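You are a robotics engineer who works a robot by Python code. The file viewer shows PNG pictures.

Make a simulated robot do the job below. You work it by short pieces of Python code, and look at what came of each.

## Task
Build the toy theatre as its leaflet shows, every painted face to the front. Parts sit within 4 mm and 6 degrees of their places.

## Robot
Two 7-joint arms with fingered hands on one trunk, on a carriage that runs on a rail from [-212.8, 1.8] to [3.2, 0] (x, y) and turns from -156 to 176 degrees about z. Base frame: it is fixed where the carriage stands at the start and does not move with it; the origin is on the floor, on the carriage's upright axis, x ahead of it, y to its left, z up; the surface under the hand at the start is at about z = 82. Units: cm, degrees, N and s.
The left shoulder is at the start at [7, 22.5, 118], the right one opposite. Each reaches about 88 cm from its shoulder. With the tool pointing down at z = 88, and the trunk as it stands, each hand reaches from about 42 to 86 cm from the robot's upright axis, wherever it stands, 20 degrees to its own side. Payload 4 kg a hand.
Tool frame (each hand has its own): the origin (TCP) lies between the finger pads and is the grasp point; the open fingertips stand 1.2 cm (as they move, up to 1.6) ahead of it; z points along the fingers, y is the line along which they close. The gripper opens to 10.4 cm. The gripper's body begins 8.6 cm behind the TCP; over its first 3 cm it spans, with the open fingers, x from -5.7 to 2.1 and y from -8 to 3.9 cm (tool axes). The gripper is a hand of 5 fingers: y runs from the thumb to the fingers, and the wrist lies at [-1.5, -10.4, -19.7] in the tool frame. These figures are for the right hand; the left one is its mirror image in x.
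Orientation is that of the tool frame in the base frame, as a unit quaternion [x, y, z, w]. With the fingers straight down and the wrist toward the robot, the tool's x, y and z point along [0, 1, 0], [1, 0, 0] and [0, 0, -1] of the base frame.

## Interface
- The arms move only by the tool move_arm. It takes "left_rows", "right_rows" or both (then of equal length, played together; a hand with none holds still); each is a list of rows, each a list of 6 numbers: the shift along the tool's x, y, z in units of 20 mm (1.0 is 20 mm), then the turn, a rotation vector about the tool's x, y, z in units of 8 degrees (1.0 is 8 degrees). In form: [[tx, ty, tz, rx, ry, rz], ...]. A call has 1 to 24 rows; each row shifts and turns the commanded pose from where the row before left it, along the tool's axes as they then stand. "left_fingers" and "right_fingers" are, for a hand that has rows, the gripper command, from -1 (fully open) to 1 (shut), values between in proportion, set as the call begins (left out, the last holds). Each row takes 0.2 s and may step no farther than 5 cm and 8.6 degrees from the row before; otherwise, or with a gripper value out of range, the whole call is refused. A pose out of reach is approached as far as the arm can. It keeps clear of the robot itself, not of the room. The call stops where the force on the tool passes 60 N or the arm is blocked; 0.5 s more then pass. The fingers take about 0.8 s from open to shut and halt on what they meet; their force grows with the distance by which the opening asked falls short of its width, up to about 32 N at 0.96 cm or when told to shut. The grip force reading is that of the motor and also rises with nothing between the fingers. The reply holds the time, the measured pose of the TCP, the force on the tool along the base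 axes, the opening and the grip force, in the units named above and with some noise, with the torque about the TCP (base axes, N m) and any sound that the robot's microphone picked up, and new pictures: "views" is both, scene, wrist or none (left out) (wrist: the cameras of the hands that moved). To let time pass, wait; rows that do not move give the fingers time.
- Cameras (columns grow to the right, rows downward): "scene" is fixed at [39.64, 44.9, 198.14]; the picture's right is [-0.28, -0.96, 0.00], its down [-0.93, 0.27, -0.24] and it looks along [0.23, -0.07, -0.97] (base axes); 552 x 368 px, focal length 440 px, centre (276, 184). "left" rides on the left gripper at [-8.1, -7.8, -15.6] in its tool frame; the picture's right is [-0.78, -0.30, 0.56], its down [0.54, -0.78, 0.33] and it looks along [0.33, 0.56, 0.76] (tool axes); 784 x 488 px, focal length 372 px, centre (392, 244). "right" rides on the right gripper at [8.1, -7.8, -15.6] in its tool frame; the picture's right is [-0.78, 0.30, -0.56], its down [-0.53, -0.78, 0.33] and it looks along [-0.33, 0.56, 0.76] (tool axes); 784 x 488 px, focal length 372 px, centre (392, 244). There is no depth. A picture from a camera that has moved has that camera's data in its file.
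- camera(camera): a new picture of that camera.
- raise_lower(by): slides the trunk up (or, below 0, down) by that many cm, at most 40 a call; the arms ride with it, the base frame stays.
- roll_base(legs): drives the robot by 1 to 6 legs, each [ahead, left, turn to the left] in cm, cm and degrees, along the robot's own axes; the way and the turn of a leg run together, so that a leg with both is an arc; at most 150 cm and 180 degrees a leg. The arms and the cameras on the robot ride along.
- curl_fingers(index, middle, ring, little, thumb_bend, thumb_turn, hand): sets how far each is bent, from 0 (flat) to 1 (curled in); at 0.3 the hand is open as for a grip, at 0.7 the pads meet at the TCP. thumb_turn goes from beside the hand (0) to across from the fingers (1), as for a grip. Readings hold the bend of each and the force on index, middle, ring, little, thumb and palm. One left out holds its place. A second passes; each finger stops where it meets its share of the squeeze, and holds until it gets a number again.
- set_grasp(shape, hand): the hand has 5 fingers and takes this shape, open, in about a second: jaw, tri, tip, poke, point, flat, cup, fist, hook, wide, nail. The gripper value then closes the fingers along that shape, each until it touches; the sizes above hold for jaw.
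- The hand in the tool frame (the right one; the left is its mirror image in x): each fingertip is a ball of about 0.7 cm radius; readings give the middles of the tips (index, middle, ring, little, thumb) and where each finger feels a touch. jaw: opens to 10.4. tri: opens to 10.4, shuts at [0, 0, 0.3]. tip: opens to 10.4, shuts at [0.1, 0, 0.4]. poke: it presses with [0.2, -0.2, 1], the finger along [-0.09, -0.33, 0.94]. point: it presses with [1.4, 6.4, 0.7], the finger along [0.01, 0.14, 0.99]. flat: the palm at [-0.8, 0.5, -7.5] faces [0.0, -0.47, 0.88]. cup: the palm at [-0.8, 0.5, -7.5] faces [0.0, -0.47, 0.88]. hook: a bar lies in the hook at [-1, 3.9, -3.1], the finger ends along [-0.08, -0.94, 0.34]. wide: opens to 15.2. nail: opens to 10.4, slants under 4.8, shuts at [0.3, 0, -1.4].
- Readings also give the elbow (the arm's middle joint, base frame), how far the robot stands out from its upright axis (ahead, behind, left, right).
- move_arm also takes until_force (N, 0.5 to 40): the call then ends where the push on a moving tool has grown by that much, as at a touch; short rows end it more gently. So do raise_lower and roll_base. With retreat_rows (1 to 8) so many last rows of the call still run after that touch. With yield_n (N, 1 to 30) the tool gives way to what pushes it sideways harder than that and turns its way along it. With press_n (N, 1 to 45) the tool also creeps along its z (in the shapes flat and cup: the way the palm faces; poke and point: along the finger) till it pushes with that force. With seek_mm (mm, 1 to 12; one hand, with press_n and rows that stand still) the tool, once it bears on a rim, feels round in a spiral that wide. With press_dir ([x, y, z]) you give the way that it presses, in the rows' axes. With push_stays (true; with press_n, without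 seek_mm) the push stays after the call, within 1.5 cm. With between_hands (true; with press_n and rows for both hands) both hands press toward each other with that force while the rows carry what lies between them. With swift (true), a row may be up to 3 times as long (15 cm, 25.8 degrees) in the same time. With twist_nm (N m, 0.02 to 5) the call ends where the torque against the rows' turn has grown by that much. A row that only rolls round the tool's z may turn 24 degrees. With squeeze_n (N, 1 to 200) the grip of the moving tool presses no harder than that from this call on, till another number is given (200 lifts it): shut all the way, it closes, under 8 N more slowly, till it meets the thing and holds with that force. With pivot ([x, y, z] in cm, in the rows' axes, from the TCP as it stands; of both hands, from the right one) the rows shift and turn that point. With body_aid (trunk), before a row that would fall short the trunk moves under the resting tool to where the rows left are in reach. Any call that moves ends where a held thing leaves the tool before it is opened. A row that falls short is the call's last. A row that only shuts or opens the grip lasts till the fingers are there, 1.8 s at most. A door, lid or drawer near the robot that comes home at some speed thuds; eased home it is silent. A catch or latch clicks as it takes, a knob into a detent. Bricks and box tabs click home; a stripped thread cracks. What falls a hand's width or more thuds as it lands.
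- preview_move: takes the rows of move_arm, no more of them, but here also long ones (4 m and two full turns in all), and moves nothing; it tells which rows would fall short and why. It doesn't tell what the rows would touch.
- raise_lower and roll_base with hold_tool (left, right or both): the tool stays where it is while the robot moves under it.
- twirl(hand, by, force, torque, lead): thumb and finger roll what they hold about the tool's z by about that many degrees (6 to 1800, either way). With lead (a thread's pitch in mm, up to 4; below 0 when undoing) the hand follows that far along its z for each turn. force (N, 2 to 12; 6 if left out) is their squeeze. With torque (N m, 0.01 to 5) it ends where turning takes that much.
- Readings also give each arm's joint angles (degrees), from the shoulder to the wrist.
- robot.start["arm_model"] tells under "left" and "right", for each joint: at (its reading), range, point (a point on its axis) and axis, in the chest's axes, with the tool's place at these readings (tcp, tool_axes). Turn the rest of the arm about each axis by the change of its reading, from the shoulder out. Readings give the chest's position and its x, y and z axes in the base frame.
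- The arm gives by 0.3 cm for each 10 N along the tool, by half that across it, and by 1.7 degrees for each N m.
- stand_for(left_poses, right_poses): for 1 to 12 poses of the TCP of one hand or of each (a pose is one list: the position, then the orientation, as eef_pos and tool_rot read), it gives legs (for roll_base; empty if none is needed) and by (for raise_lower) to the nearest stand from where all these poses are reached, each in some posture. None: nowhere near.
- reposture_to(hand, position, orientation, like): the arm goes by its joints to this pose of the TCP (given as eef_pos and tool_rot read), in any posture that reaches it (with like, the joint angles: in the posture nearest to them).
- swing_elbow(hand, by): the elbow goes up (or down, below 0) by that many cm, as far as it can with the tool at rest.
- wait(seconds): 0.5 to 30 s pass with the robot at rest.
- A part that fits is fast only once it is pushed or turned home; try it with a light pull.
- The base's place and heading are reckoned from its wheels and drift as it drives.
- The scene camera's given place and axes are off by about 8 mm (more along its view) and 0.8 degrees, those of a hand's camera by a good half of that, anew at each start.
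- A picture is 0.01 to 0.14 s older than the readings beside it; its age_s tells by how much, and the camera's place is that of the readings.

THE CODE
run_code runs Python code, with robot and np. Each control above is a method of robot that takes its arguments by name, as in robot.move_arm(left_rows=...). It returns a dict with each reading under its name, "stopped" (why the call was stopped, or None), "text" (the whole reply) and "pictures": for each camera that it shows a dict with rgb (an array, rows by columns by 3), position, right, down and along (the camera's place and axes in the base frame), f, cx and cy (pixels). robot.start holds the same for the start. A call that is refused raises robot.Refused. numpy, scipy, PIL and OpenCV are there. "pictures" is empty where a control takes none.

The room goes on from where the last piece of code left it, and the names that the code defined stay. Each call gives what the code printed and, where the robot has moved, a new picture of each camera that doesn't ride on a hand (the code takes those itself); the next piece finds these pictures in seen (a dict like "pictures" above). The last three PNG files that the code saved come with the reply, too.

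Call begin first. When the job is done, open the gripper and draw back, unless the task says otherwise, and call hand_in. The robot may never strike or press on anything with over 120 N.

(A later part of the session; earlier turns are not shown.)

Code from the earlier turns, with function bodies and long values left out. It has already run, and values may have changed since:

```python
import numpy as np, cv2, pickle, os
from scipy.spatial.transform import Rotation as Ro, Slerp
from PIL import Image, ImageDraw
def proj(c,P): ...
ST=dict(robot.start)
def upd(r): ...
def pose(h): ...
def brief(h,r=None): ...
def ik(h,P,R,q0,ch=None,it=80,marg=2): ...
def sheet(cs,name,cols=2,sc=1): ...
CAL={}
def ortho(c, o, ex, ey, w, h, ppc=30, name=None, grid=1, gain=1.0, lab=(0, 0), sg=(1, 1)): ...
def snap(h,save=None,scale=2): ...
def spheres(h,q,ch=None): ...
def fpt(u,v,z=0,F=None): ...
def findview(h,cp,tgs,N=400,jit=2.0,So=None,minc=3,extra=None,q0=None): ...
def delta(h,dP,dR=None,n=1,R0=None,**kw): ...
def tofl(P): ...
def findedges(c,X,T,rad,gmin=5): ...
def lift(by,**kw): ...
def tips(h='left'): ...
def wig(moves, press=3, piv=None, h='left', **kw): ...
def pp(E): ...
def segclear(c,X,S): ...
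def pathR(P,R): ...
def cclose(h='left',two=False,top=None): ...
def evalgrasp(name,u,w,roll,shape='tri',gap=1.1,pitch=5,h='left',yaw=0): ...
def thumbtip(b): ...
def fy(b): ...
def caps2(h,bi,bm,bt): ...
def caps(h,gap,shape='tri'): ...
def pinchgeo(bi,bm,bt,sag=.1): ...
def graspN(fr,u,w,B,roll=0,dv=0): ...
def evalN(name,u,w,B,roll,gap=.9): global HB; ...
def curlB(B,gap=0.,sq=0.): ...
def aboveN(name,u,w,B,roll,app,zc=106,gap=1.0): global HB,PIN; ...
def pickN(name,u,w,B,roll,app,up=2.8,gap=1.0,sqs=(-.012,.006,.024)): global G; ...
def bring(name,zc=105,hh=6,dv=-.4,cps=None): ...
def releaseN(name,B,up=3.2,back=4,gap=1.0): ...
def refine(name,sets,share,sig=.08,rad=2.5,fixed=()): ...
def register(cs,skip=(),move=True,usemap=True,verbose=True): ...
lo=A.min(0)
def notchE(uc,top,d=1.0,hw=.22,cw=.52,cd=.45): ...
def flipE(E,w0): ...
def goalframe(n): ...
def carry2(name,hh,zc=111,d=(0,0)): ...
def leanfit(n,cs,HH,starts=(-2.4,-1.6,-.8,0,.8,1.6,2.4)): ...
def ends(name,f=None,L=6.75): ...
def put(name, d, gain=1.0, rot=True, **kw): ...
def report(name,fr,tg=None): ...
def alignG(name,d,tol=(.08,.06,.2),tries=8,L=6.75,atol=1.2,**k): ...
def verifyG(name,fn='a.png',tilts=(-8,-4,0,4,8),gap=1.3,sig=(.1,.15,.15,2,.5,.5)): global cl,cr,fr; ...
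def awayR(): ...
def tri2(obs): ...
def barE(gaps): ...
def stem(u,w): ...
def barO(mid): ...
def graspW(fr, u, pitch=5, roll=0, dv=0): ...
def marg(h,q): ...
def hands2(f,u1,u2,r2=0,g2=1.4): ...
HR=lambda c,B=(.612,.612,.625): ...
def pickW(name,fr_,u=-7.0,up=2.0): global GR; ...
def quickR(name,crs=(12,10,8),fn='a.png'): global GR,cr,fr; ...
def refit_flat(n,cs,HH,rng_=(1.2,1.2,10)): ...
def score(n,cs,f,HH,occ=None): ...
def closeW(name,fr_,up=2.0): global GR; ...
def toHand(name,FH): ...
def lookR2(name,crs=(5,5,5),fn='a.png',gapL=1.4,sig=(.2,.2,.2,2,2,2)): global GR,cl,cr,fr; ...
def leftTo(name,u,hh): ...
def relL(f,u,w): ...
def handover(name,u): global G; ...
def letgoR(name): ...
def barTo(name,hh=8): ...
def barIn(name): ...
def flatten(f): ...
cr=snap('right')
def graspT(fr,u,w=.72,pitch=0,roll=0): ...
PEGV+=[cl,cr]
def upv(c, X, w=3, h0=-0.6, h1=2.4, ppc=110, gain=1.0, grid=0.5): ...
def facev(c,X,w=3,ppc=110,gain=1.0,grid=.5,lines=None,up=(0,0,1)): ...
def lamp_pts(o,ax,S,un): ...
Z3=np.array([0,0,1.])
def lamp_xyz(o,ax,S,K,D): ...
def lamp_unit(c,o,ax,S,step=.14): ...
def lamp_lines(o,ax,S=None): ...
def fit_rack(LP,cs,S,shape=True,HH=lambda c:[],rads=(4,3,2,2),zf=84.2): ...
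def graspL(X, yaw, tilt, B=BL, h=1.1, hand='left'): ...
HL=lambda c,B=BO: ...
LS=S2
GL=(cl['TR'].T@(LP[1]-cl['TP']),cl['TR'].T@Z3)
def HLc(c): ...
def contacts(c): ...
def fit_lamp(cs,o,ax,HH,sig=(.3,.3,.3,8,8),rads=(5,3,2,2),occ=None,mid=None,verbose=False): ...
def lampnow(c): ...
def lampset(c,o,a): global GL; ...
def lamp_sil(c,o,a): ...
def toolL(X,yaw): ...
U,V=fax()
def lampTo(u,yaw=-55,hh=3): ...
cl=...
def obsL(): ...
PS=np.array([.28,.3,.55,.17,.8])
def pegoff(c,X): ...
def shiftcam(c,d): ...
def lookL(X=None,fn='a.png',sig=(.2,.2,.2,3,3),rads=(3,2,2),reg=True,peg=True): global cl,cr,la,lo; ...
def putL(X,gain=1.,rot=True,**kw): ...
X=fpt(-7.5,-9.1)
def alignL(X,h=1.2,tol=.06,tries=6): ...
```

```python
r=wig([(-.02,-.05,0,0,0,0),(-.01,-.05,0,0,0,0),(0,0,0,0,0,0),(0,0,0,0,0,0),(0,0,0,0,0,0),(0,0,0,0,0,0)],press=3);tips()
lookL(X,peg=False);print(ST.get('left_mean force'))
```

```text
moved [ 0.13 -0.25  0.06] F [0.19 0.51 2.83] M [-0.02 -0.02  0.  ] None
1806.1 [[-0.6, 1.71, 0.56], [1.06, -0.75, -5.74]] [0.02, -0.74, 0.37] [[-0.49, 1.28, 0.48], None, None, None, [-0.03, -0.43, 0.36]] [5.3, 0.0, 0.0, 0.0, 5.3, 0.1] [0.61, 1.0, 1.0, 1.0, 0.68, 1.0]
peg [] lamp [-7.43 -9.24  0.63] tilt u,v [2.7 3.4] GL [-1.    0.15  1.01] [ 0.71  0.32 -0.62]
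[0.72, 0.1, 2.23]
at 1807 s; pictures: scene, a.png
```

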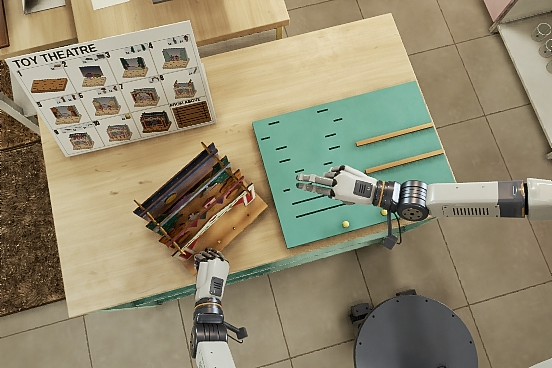

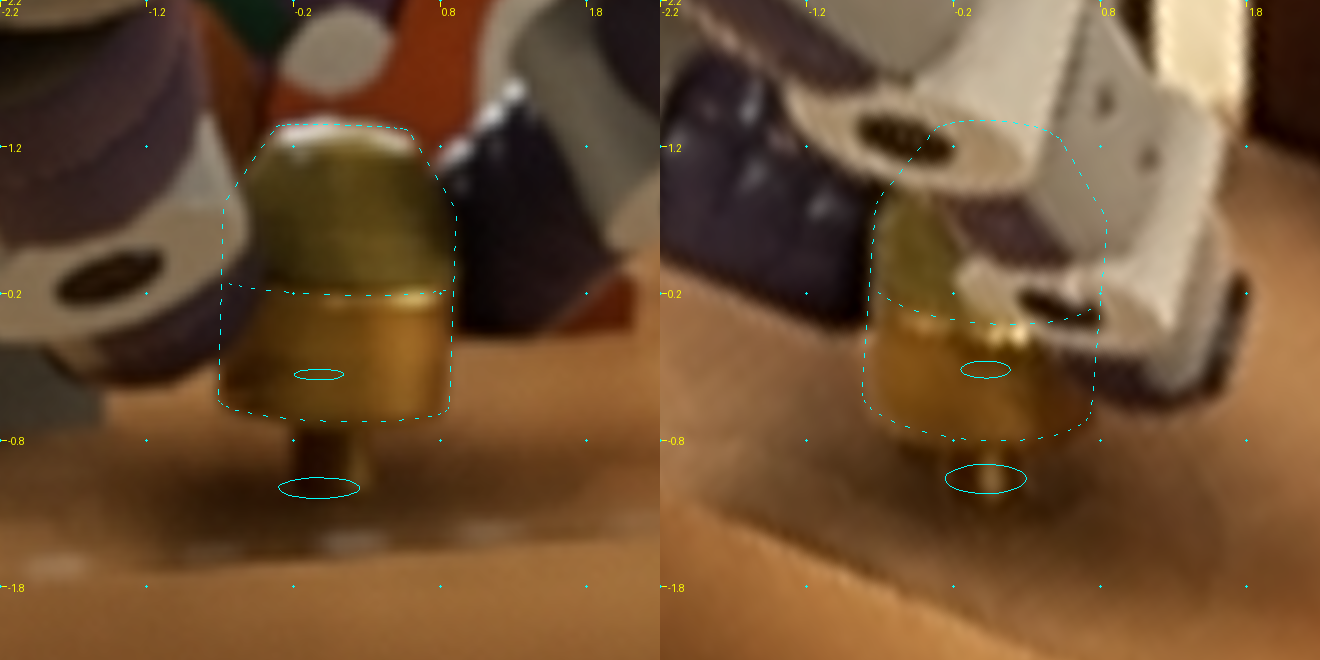

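```python
mv=[(0,0,0,0,0,0)]*2+[(0,0,0,1.5,0,0),(0,0,0,0,-1.5,0),(0,0,0,0,-1,0),(0,0,0,-1,0,0),(0,0,0,0,1,0),(0,0,0,1,0,0)]+[(0,0,0,0,0,0)]*3
r=wig(mv,press=5,piv=lo);tips()
lookL(X,peg=False);print(ST.get('left_mean force'))
```

```text
moved [-0.21 -0.04 -0.24] F [0.16 0.55 4.34] M [-0.02 -0.06  0.  ] None
1809.0 [[-0.6, 1.71, 0.56], [1.06, -0.75, -5.74]] [0.12, -0.72, 0.22] [[-0.55, 1.32, 0.43], None, None, None, [-0.09, -0.21, 0.32]] [5.2, 0.0, 0.0, 0.0, 5.3, 0.0] [0.6, 1.0, 1.0, 1.0, 0.68, 1.0]
peg [] lamp [-7.51 -9.23  0.61] tilt u,v [2.6 3.8] GL [-0.96  0.15  0.89] [ 0.72  0.36 -0.59]
[0.64, 0.43, 4.74]
at 1810 s; pictures: scene, a.png
```

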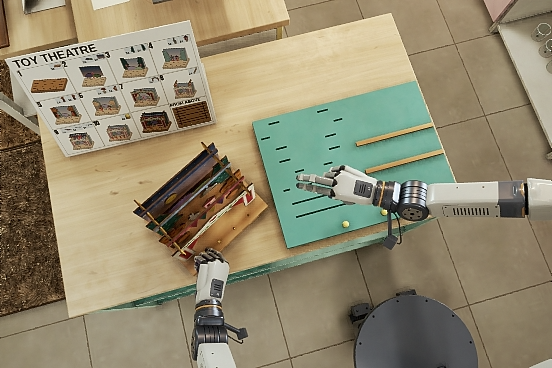

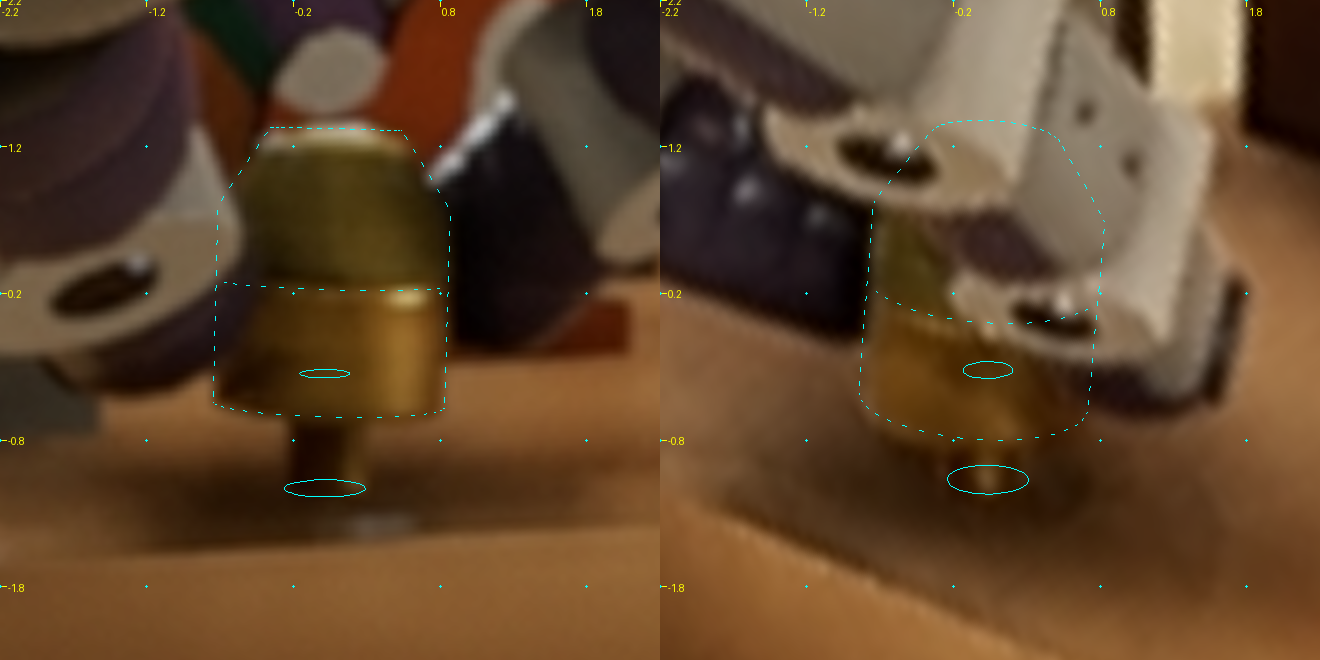

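```python
for i in range(4):
    lift(.12);upd(robot.wait(seconds=.5));print(pose('left')[0],ST.get('left_mean force'))
lift(2.5,until_force=4);tips();lookL(X,sig=(.3,.3,.3,6,6),rads=(5,3,2,2))
Image.fromarray(np.hstack([facev(c,X+[0,0,.4],w=2,ppc=300,grid=.2,gain=1.3) for c in(cl,cr)])).save('b.png')
P,R=toolL(np.array([50,38,121.]),-55)
o_,a_=np.array([50,38,121.]),Z3
res_=findview('right',[52,24,104],[o_,o_+[0,0,2]],jit=3,minc=4,So=spheres('left',ik('left',P,R,ST['left_joint angles'])[0]),N=200)
for k,P_,R_,q in res_[:5]: print(round(k,1),P_,P_+R_@CAL['right'][0],q.round(),round(marg('right',q)))
print(ik('left',P,R,ST['left_joint angles']))
```

```text
[52.99 59.2  86.16] [0.73, 0.14, 3.52]
[53.06 59.26 86.37] [0.46, -0.17, 1.71]
[53.06 59.26 86.42] [0.3, 0.16, -0.25]
[53.11 59.15 86.4 ] [-0.1, -0.28, -1.0]
1816.3 [[-0.6, 1.71, 0.56], [1.06, -0.75, -5.74]] [0.01, -0.77, 0.39] [[-0.49, 1.31, 0.45], None, None, None, [-0.14, -0.3, 0.29]] [5.3, 0.0, 0.1, 0.1, 5.3, 0.0] [0.6, 1.0, 1.0, 1.0, 0.68, 1.0]
peg [(np.float64(-0.07), np.float64(0.5)), (np.float64(-0.08), np.float64(0.5))] lamp [-7.35 -9.19  3.21] tilt u,v [-2.8  2.2] GL [-1.13  0.21  1.02] [ 0.74  0.26 -0.62]
views 9 9
3.2 [ 57.06  23.35 124.12] [ 52.67  17.89 105.61] [  65.   -6. -108.   52.   62.   80.  -58.] 17
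3.4 [ 53.8   21.3  119.26] [ 46.46  19.21 101.  ] [  55.   -5. -107.   59.   67.   84.  -72.] 18
3.6 [ 52.04  20.8  119.  ] [ 45.38  19.97 100.38] [  53.   -7. -107.   53.   62.   92.  -64.] 16
3.6 [ 48.86  24.07 123.54] [ 48.25  22.29 103.84] [  59.  -11. -109.   51.   55.   92.  -73.] 12
3.6 [ 55.36  26.58 118.96] [ 50.44  18.48 101.59] [  62.  -13. -113.   39.   58.   83.  -41.] 10
(array([ 34.64, 109.88, -56.48, 140.07, -10.66, -27.21,  55.29]), 0.009422189649034317)
at 1817 s; pictures: scene, a.png, b.png
```

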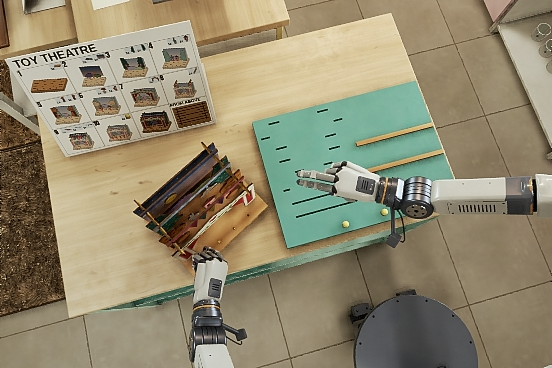

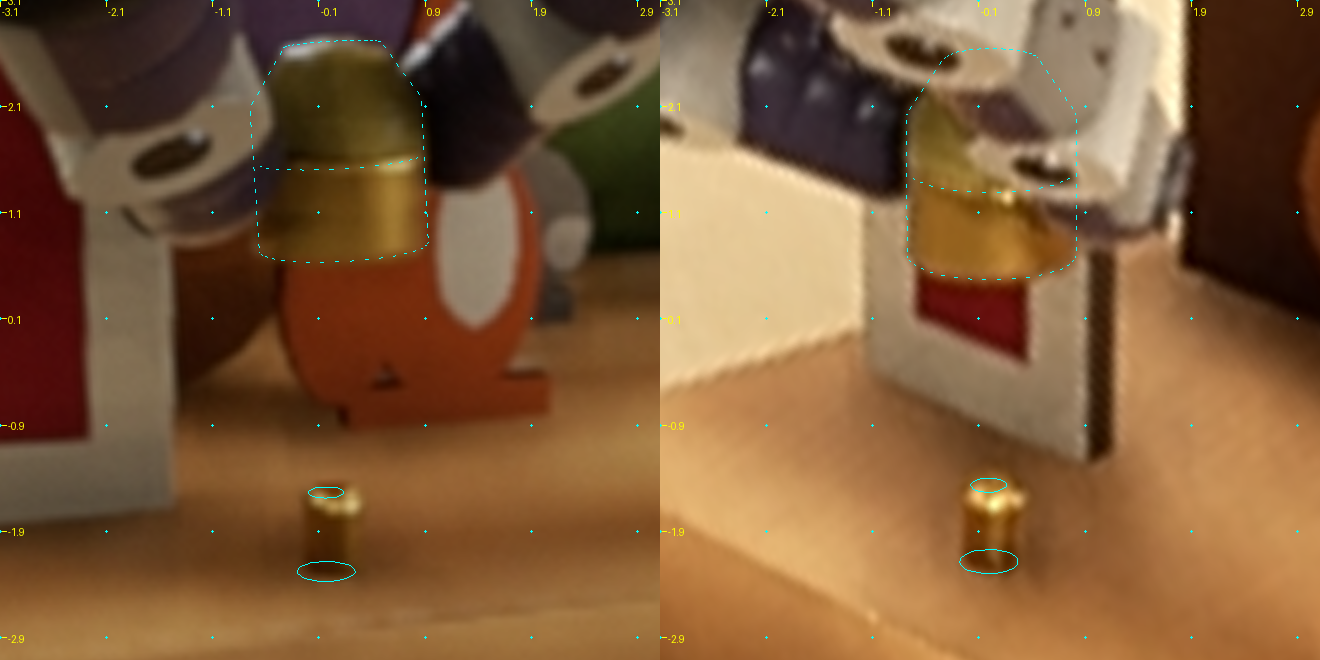

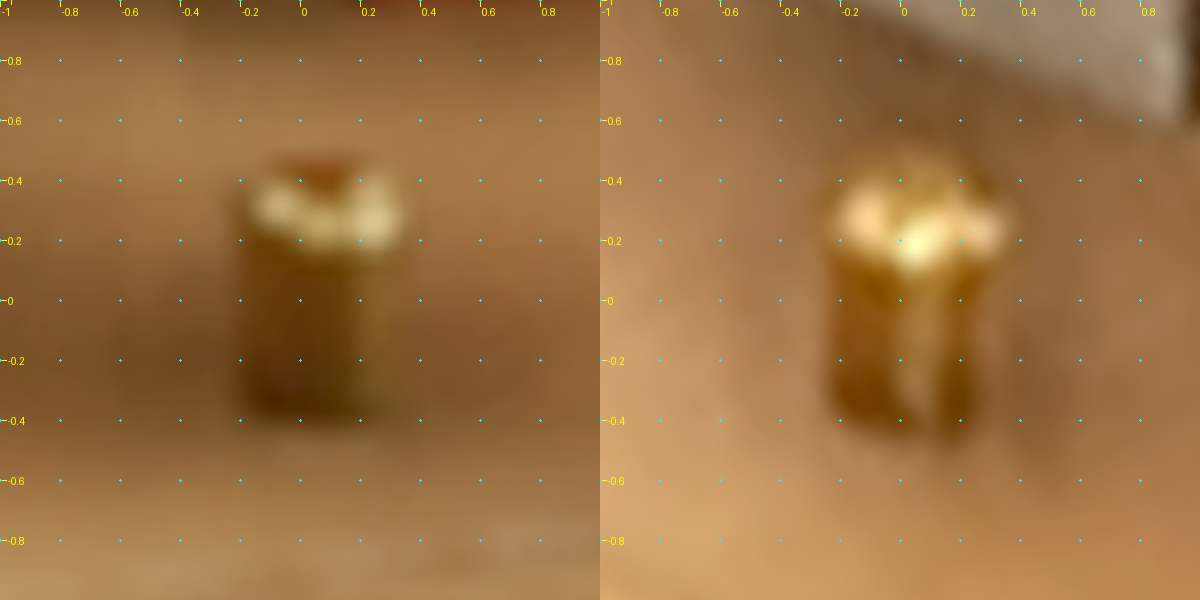

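```python
def pegprof(c,X):
    d=X-c['position'];d[2]=0;d/=np.linalg.norm(d);ex=np.cross(d,Z3)
    im=ortho(c,X-ex*.7+[0,0,.45],ex,[0,0,-1],1.4,.36,100,grid=0).astype(float).mean(0);return im,ex
for c in(cl,cr):
    for u in(-7.5,-2.5,2.5,7.5):
        im,ex=pegprof(c,fpt(u,-9.1));print(c['h'],u,(100*im[:,2]/im[:,0])[20:121:5].round().astype(int).tolist())
def pegoff(c,X):
    im,ex=pegprof(c,X);r=im[:,2]/im[:,0];s=(np.arange(140)+.5)/100-.7
    g=r[8:]-r[:-8];sg=s[4:-4]
    sc=[(min(-g[i],g[j])+.5*(g[j]-g[i]),(sg[i]+sg[j])/2,sg[j]-sg[i]) for i in range(len(g)) for j in range(i+50,min(i+67,len(g))) if abs(sg[i]+sg[j])<.36]
    b=max(sc);return float(b[1]),float(b[2]),ex
for c in [PEGV[1],PEGV[3],cl,cr]: print(c['h'],[np.round(pegoff(c,fpt(u,-9.1))[:2],2).tolist() for u in(-7.5,-2.5,2.5,7.5)])
```

```text
left -7.5 [24, 24, 23, 24, 24, 21, 13, 6, 6, 6, 4, 5, 4, 6, 14, 19, 21, 22, 25, 26, 26]
left -2.5 [33, 33, 33, 35, 36, 32, 19, 5, 3, 4, 6, 6, 6, 7, 12, 17, 22, 29, 33, 34, 33]
left 2.5 [45, 45, 45, 45, 46, 43, 31, 12, 2, 3, 5, 6, 7, 7, 11, 20, 31, 41, 46, 47, 46]
left 7.5 [43, 43, 43, 44, 45, 41, 30, 12, 3, 3, 5, 6, 7, 6, 10, 19, 30, 39, 43, 45, 45]
right -7.5 [38, 38, 38, 39, 36, 25, 10, 6, 5, 6, 17, 24, 22, 11, 5, 17, 28, 28, 28, 31, 32]
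right -2.5 [27, 27, 28, 30, 30, 21, 8, 2, 4, 5, 11, 21, 23, 18, 6, 4, 18, 29, 31, 31, 30]
right 2.5 [33, 33, 34, 35, 34, 25, 10, 3, 4, 6, 8, 15, 22, 19, 10, 4, 20, 36, 40, 38, 37]
right 7.5 [32, 33, 33, 35, 34, 26, 9, 2, 1, 2, 7, 12, 16, 19, 18, 10, 14, 30, 35, 35, 34]
code239:8: RuntimeWarning: invalid value encountered in divide
  im,ex=pegprof(c,X);r=im[:,2]/im[:,0];s=(np.arange(140)+.5)/100-.7
right [[-0.18, 0.65], [-0.18, 0.65], [-0.06, 0.55], [-0.06, 0.57]]
right [[-0.18, 0.65], [-0.18, 0.65], [-0.04, 0.55], [-0.05, 0.55]]
left [[-0.01, 0.5], [0.07, 0.51], [0.06, 0.5], [0.06, 0.5]]
right [[0.01, 0.5], [0.04, 0.52], [0.04, 0.53], [0.05, 0.54]]
at 1817 s; pictures: none, as the robot has not moved
```

```python
def pegoff(c,X):
    im,ex=pegprof(c,X);r=im[:,2]/np.maximum(im[:,0],1);s=(np.arange(140)+.5)/100-.7
    g=r[:-10]-r[10:];sg=s[5:-5];m=(sg>-.46)&(sg<-.06);i=np.argmax(np.where(m,g,-9));w=np.clip(g-.6*g[i],0,None)*(np.abs(sg-sg[i])<.1)
    return float((w@sg)/w.sum()+.26),float(g[i]),ex
for c in [cl,cr]: print(c['h'],[np.round(pegoff(c,fpt(u,-9.1))[:2],2).tolist() for u in(-7.5,-2.5,2.5,7.5)])
lookL(X,fn=None);putL(X+[0,0,1.4]);lookL(X,fn=None)
if alignL(X,tol=.05,tries=8):
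    lookL(X,fn='b.png')
    r=lift(.55-(lo-X)[2],until_force=3);brief('left')
    r=wig([(0,0,0,0,0,0)]*6,press=3);lookL(X,peg=False);print(ST.get('left_mean force'))
```

```text
left [[0.06, 0.15], [0.07, 0.27], [0.08, 0.33], [0.09, 0.33]]
right [[0.02, 0.27], [0.03, 0.24], [0.03, 0.26], [0.04, 0.28]]
peg [(-0.02, 0.15), (-0.07, 0.28)] lamp [-7.45 -9.13  3.2 ] tilt u,v [-0.5  1.1] GL [-1.09  0.18  1.05] [ 0.72  0.29 -0.63]
peg [(-0.04, 0.17), (-0.03, 0.22)] lamp [-7.5  -9.08  1.41] tilt u,v [-1.5 -2.8] GL [-1.08  0.22  1.08] [ 0.69  0.25 -0.68]
peg [(-0.0, 0.13), (-0.01, 0.21)] lamp [-7.54 -9.16  1.31] tilt u,v [ 2.  -0.1] GL [-1.06  0.24  1.14] [ 0.68  0.3  -0.67]
peg [(0.08, 0.14), (-0.04, 0.18)] lamp [-7.52 -9.14  1.22] tilt u,v [1.3 0.2] GL [-1.11  0.16  1.03] [ 0.68  0.31 -0.66]
peg [(0.04, 0.15), (-0.04, 0.18)] lamp [-7.52 -9.14  1.21] tilt u,v [ 1.  -0.1] GL [-1.09  0.19  1.06] [ 0.68  0.3  -0.67]
left pos [53.11 59.16 86.4 ] F [0.3, -0.7, 3.0] M [0.03, -0.01, 0.02] gap 1.11 ff [5.2, 0.0, 0.0, 0.0, 5.4, 0.0] stop None
moved [ 0.01 -0.   -0.02] F [ 0.28 -0.19  2.55] M [ 0.02  0.01 -0.02] None
peg [] lamp [-7.49 -9.21  0.7 ] tilt u,v [ 1.4 -0.1] GL [-1.01  0.19  0.99] [ 0.68  0.31 -0.67]
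[0.26, 0.25, 2.75]
at 1825 s; pictures: scene, b.png, a.png
```

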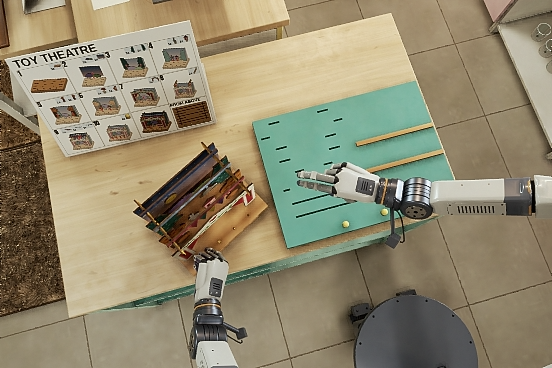

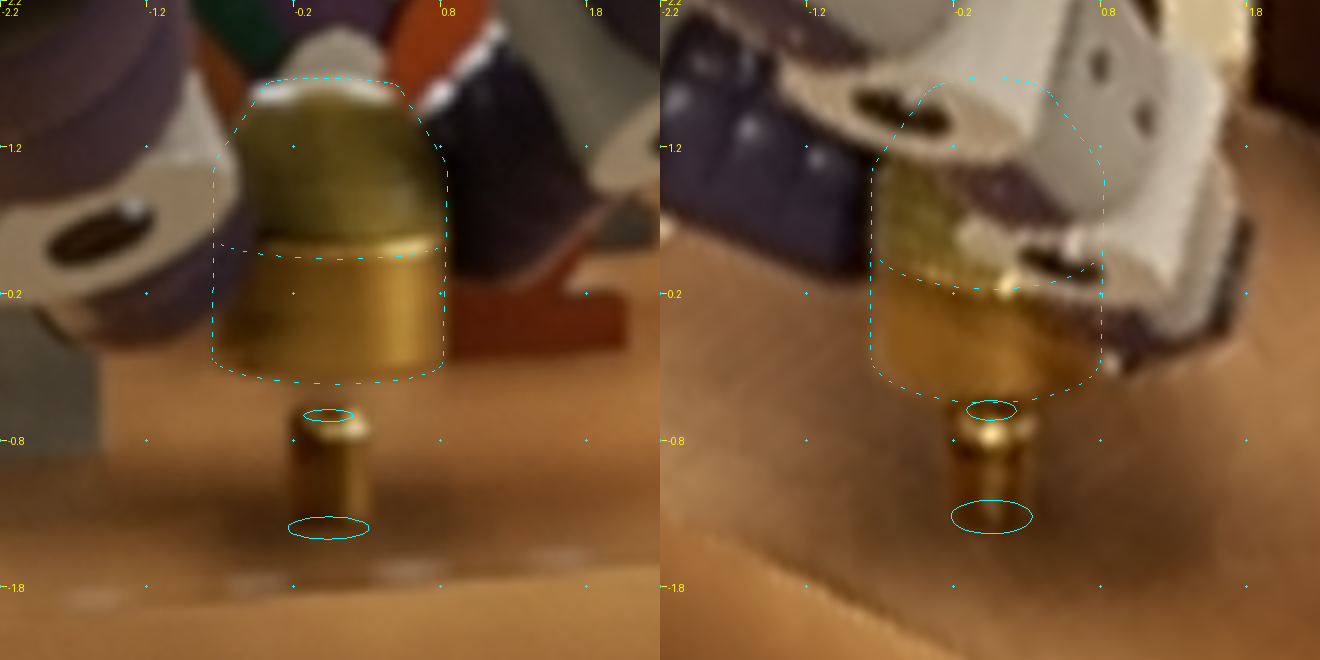

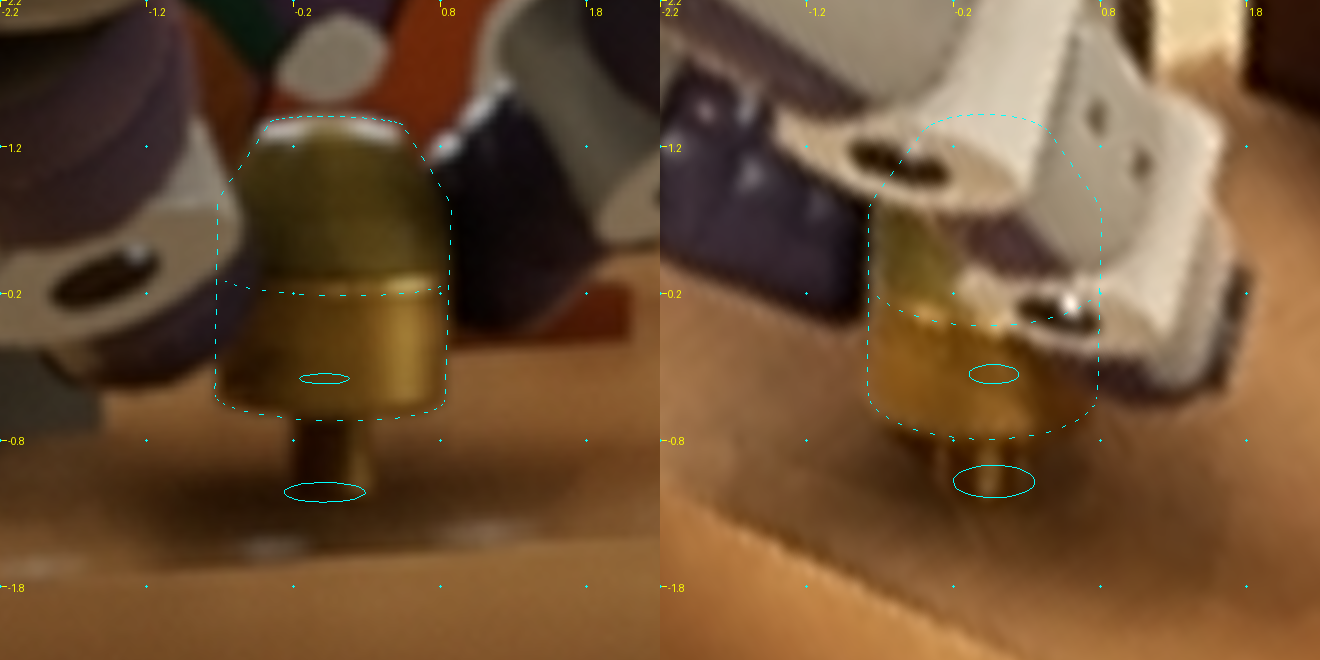

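```python
upd(robot.curl_fingers(hand='left',index=.73));tips();lookL(X,peg=False,fn='b.png');print(ST.get('left_mean force'))
if np.hypot(la[0],la[1])<.1:
    r=wig([(0,0,0,0,0,0)]*8,press=6);tips();lookL(X,peg=False);print(ST.get('left_mean force'),ST.get('sound'))
```

```text
1826.5 [[-0.81, 1.36, 0.53], [1.06, -0.75, -5.74]] [0.47, -0.81, 0.32] [[-0.51, 1.16, 0.49], None, None, None, [0.29, -0.22, 0.2]] [11.1, 0.1, 0.1, 0.0, 9.0, 0.1] [0.63, 1.0, 1.0, 1.0, 0.71, 1.0]
peg [] lamp [-7.54 -9.17  0.48] tilt u,v [7.5 5.3] GL [-1.    0.15  1.  ] [ 0.69  0.42 -0.59]
[-0.43, -1.75, 0.75]
at 1827 s; pictures: scene, b.png
```

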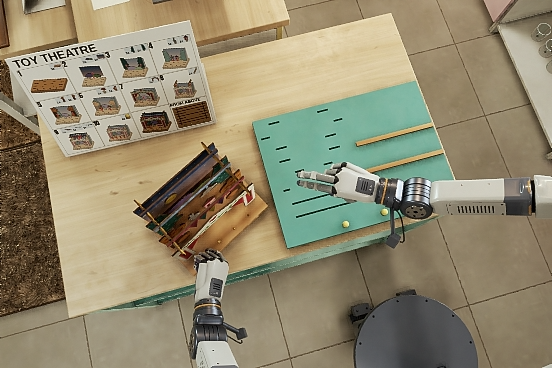

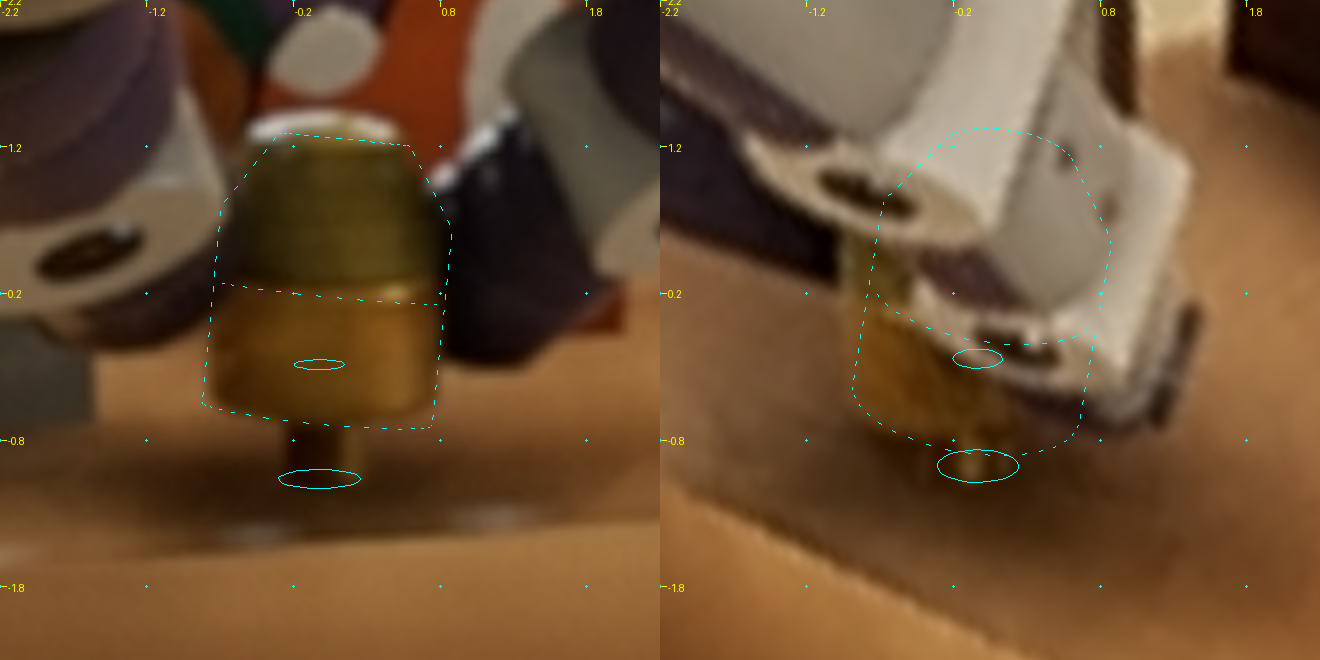

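```python
upd(robot.curl_fingers(hand='left',index=.68));tips();GL=(np.array([-1.03,.19,1.0]),np.array([.68,.29,-.67])/np.linalg.norm([.68,.29,-.67]))
lookL(X,peg=False,fn='a.png',rads=(4,3,2,2));print(ST.get('left_mean force'))
```

```text
1828.3 [[-0.38, 1.03, 0.52], [1.06, -0.75, -5.74]] [0.41, -1.49, 0.39] [[-0.4, 0.78, 0.64], None, None, None, [0.15, -0.87, 0.56]] [5.9, 0.0, 0.0, 0.0, 2.6, 0.0] [0.65, 1.0, 1.0, 1.0, 0.69, 1.0]
peg [] lamp [-7.3  -9.03  0.78] tilt u,v [-8.8 -1.8] GL [-0.96  0.35  0.94] [ 0.72  0.14 -0.68]
[1.02, -1.27, 3.33]
at 1829 s; pictures: scene, a.png
```

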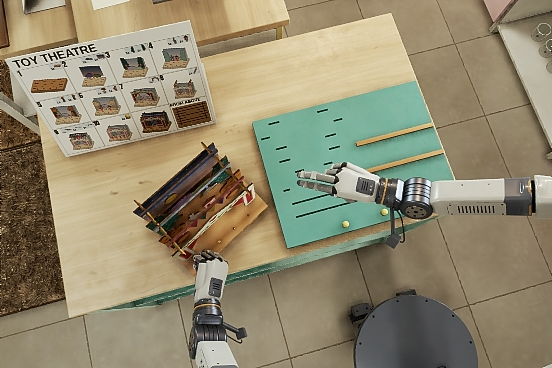

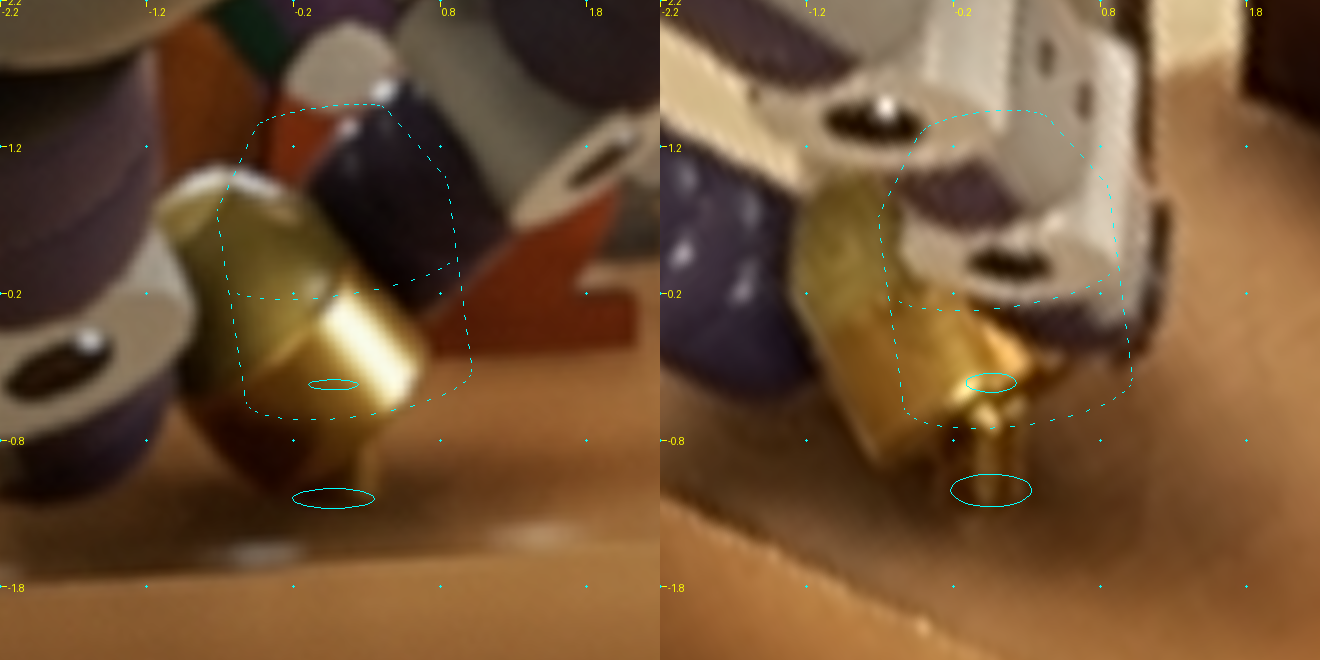

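```python
la=-.755*U-.135*V+Z3;la/=np.linalg.norm(la);lo=X+[0,0,.6]
lo,la=fit_lamp([cl,cr],lo,la,[HLc(cl)],sig=(.3,.3,.3,8,8),rads=(4,3,2,2),verbose=True);lampset(cl,lo,la);print(tofl(lo),np.degrees(np.arctan2([la@U,la@V],la[2])))
sheet([facev(c,X+[0,0,1.2],w=4.5,ppc=146,grid=1,lines=lamp_sil(c,lo,la)+lamp_lines(X,Z3,PS)[::3]) for c in(cl,cr)],'b.png')
T=np.array(ST['left_fingertips']);t=ST['left_touch'];print([tofl(cl['TP']+cl['TR']@np.array(p)) for p in(T[0],T[4],t[0],t[4])])
r=wig([(.08,.01,0,0,0,0)]*4+[(0,0,0,0,0,0)]*2,press=2.5);tips()
cl=snap('left');cr=snap('right');sheet([facev(c,X+[0,0,1.2],w=4.5,ppc=146,grid=1,lines=lamp_lines(X,Z3,PS)[::3]) for c in(cl,cr)],'a.png')
```

```text
n [(63, 0.44), (42, 0.27)]
[-7.5  -9.27  0.63] [-39.92   0.91]
[array([-6.96, -8.74,  1.79]), array([-9.45, -9.4 ,  0.92]), array([-7.43, -8.88,  1.7 ]), array([-9.12, -9.2 ,  0.73])]
moved [ 0.11 -0.01  0.  ] F [ 1.16 -1.17  1.29] M [ 0.01  0.03 -0.04] None
1830.2 [[-0.08, 0.85, 0.49], [1.06, -0.75, -5.74]] [0.26, -1.89, 0.57] [[-0.09, 0.41, 0.52], None, None, None, [0.13, -1.2, 0.58]] [5.1, 0.1, 0.1, 0.1, 4.0, 0.1] [0.66, 1.0, 1.0, 1.0, 0.7, 1.0]
at 1830 s; pictures: scene, b.png, a.png
```

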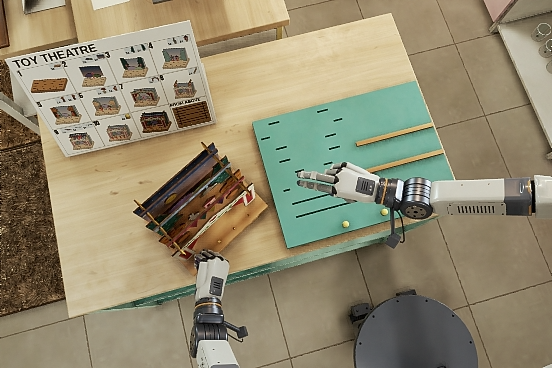

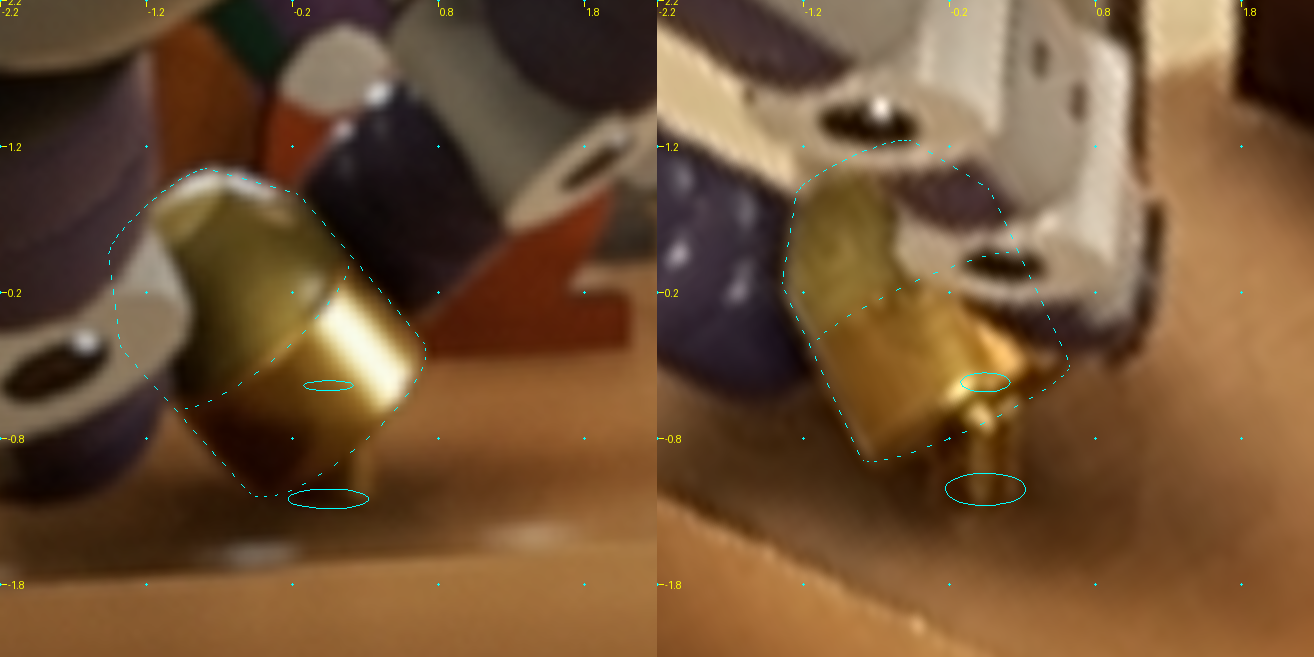

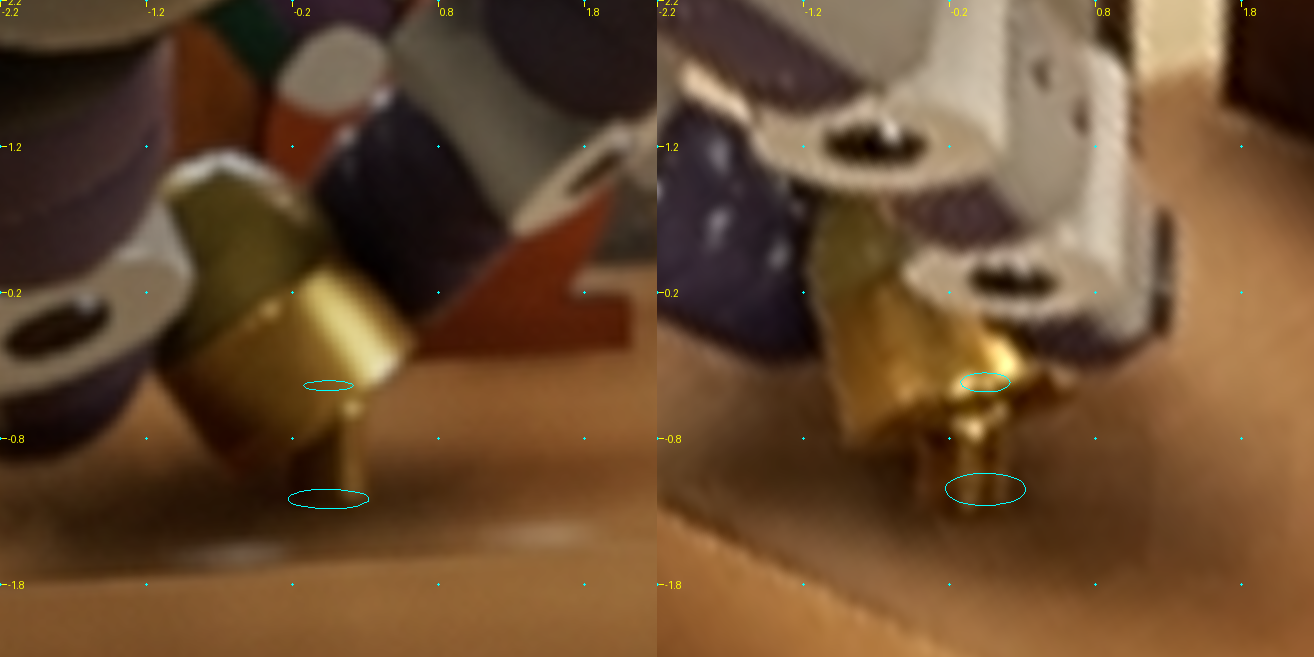

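```python
def state(fn='a.png',sig=(.3,.3,.3,10,10)):
    global cl,cr,lo,la
    upd(robot.wait(seconds=.5));cl=snap('left');cr=snap('right');register([cl,cr],verbose=False)
    T=np.array(ST['left_fingertips']);t=ST['left_touch'];HH=[HLc(cl)];best=None
    for du in(-12,0,12):
        for dv in(-10,0,10):
            a=Ro.from_rotvec(np.radians(du*V+dv*U)).apply(la);o,a=fit_lamp([cl,cr],lo,a,HH,sig=sig,rads=(4,2,2));sc=0
            for c in(cl,cr):
                Xp,Tp=lamp_pts(o,a,LS,lamp_unit(c,o,a,LS,step=.1));q,nr,g=findedges(c,Xp,Tp,1.5);sc+=np.exp(-(((proj(c,Xp)-q)*nr).sum(1)[g]/.5)**2).sum()
            if best is None or sc>best[0]:best=(sc,o,a)
    _,lo,la=best;lampset(cl,lo,la);F=np.array(ST['left_mean force'])
    print('lamp',tofl(lo),'tilt',np.degrees(np.arctan2([la@U,la@V],la[2])).round(1),'F',np.round([F@U,F@V,F[2]],1),'ff',ST['left_finger forces'],'tips',T[0],T[4],'bend',ST['left_bend'])
    print('   world tips/contacts',[tofl(cl['TP']+cl['TR']@np.array(p)).round(2).tolist() for p in(T[0],T[4],t[0],t[4]) if p is not None])
    sheet([facev(c,X+[0,0,1.3],w=4.5,ppc=146,grid=1,lines=lamp_sil(c,lo,la)+lamp_lines(X,Z3,PS)[::3]) for c in(cl,cr)],fn)
state('b.png')
r=wig([(.08,-.03,0,0,0,0)]*4+[(0,0,0,0,0,0)]*2,press=2);state()
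```

```text
lamp [-7.63 -9.13  0.53] tilt [-38.3  12.7] F [ 0.8 -0.2  2.5] ff [5.3, 0.1, 0.0, 0.0, 4.0, 0.0] tips [-0.08  0.85  0.49] [ 0.26 -1.89  0.57] bend [0.66, 1.0, 1.0, 1.0, 0.7, 1.0]
   world tips/contacts [[-6.96, -8.74, 1.78], [-9.62, -9.12, 1.15], [-7.35, -8.84, 1.61], [-8.91, -9.04, 1.22]]
moved [ 0.19 -0.13  0.01] F [-2.33  0.75  2.43] M [0.01 0.03 0.01] None
lamp [-7.74 -9.1   0.55] tilt [-29.4   7.8] F [-2.6  0.6  2.4] ff [3.6, 0.1, 0.1, 0.0, 5.3, 0.0] tips [-0.12  0.81  0.41] [ 0.24 -1.9   0.58] bend [0.68, 1.0, 1.0, 1.0, 0.7, 1.0]
   world tips/contacts [[-6.85, -8.9, 1.81], [-9.49, -9.19, 1.16], [-7.33, -8.87, 1.63], [-8.94, -9.12, 1.21]]
at 1833 s; pictures: scene, b.png, a.png
```

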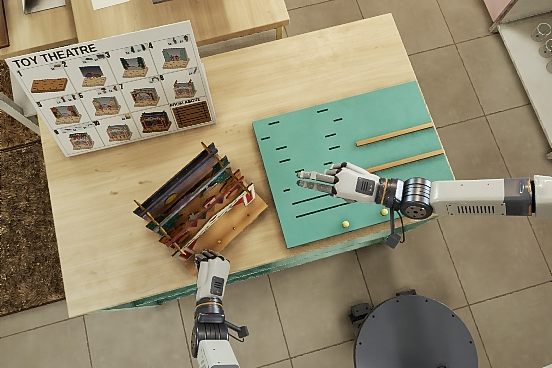

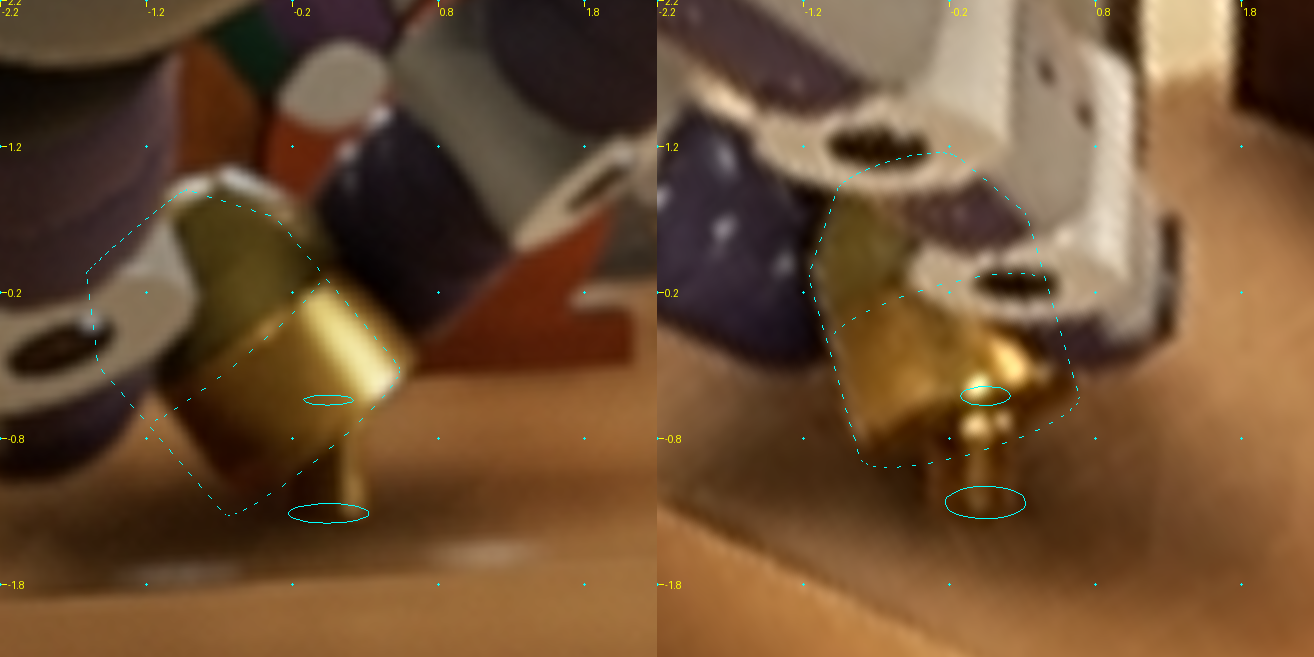

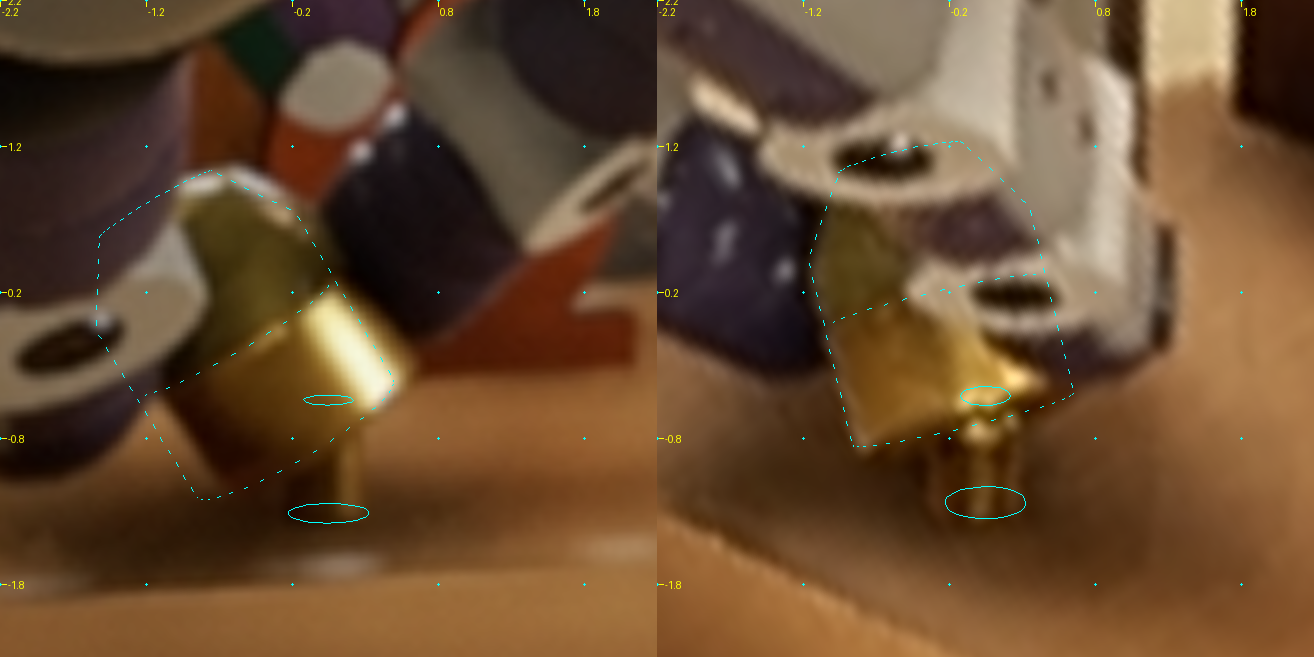

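```python
delta('left',-U*.2+V*.03+[0,0,.12],n=3);upd(robot.wait(seconds=.5));print(ST['left_mean force']);tips()
lift(.25);upd(robot.wait(seconds=.5));print(ST['left_mean force']);tips()
if min(ST['left_finger forces'][0],ST['left_finger forces'][4])>3:
    lift(.9);lo,la=lampnow(snap('left'));state();lookL(X,fn='b.png',peg=False,rads=(4,3,2,2))
```

```text
[-0.66, 1.38, 1.15]
1834.0 [[-0.12, 0.81, 0.41], [1.06, -0.75, -5.74]] [0.24, -1.9, 0.58] [[-0.17, 0.32, 0.55], None, None, None, [0.1, -1.41, 0.64]] [3.9, 0.1, 0.0, 0.0, 5.0, 0.1] [0.68, 1.0, 1.0, 1.0, 0.7, 1.0]
[-0.44, -0.08, -1.51]
1835.3 [[-0.03, 0.79, 0.33], [1.06, -0.75, -5.74]] [0.18, -1.98, 0.58] [[-0.24, 0.27, 0.58], None, None, None, [0.03, -1.41, 0.57]] [3.5, 0.0, 0.0, 0.0, 4.4, 0.0] [0.68, 1.0, 1.0, 1.0, 0.7, 1.0]
lamp [-7.55 -9.19  1.63] tilt [-29.8   8.2] F [-0.1 -0.   0.1] ff [4.6, 0.0, 0.1, 0.0, 4.6, 0.1] tips [-0.08  0.71  0.51] [ 0.18 -1.98  0.58] bend [0.66, 1.0, 1.0, 1.0, 0.7, 1.0]
   world tips/contacts [[-6.86, -8.83, 3.02], [-9.45, -9.25, 2.36], [-7.3, -8.85, 2.77], [-8.86, -9.15, 2.34]]
peg [] lamp [-7.54 -9.12  1.63] tilt u,v [-28.7   5.5] GL [-0.97 -0.41  1.19] [ 0.84 -0.19 -0.51]
at 1837 s; pictures: scene, a.png, b.png
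```

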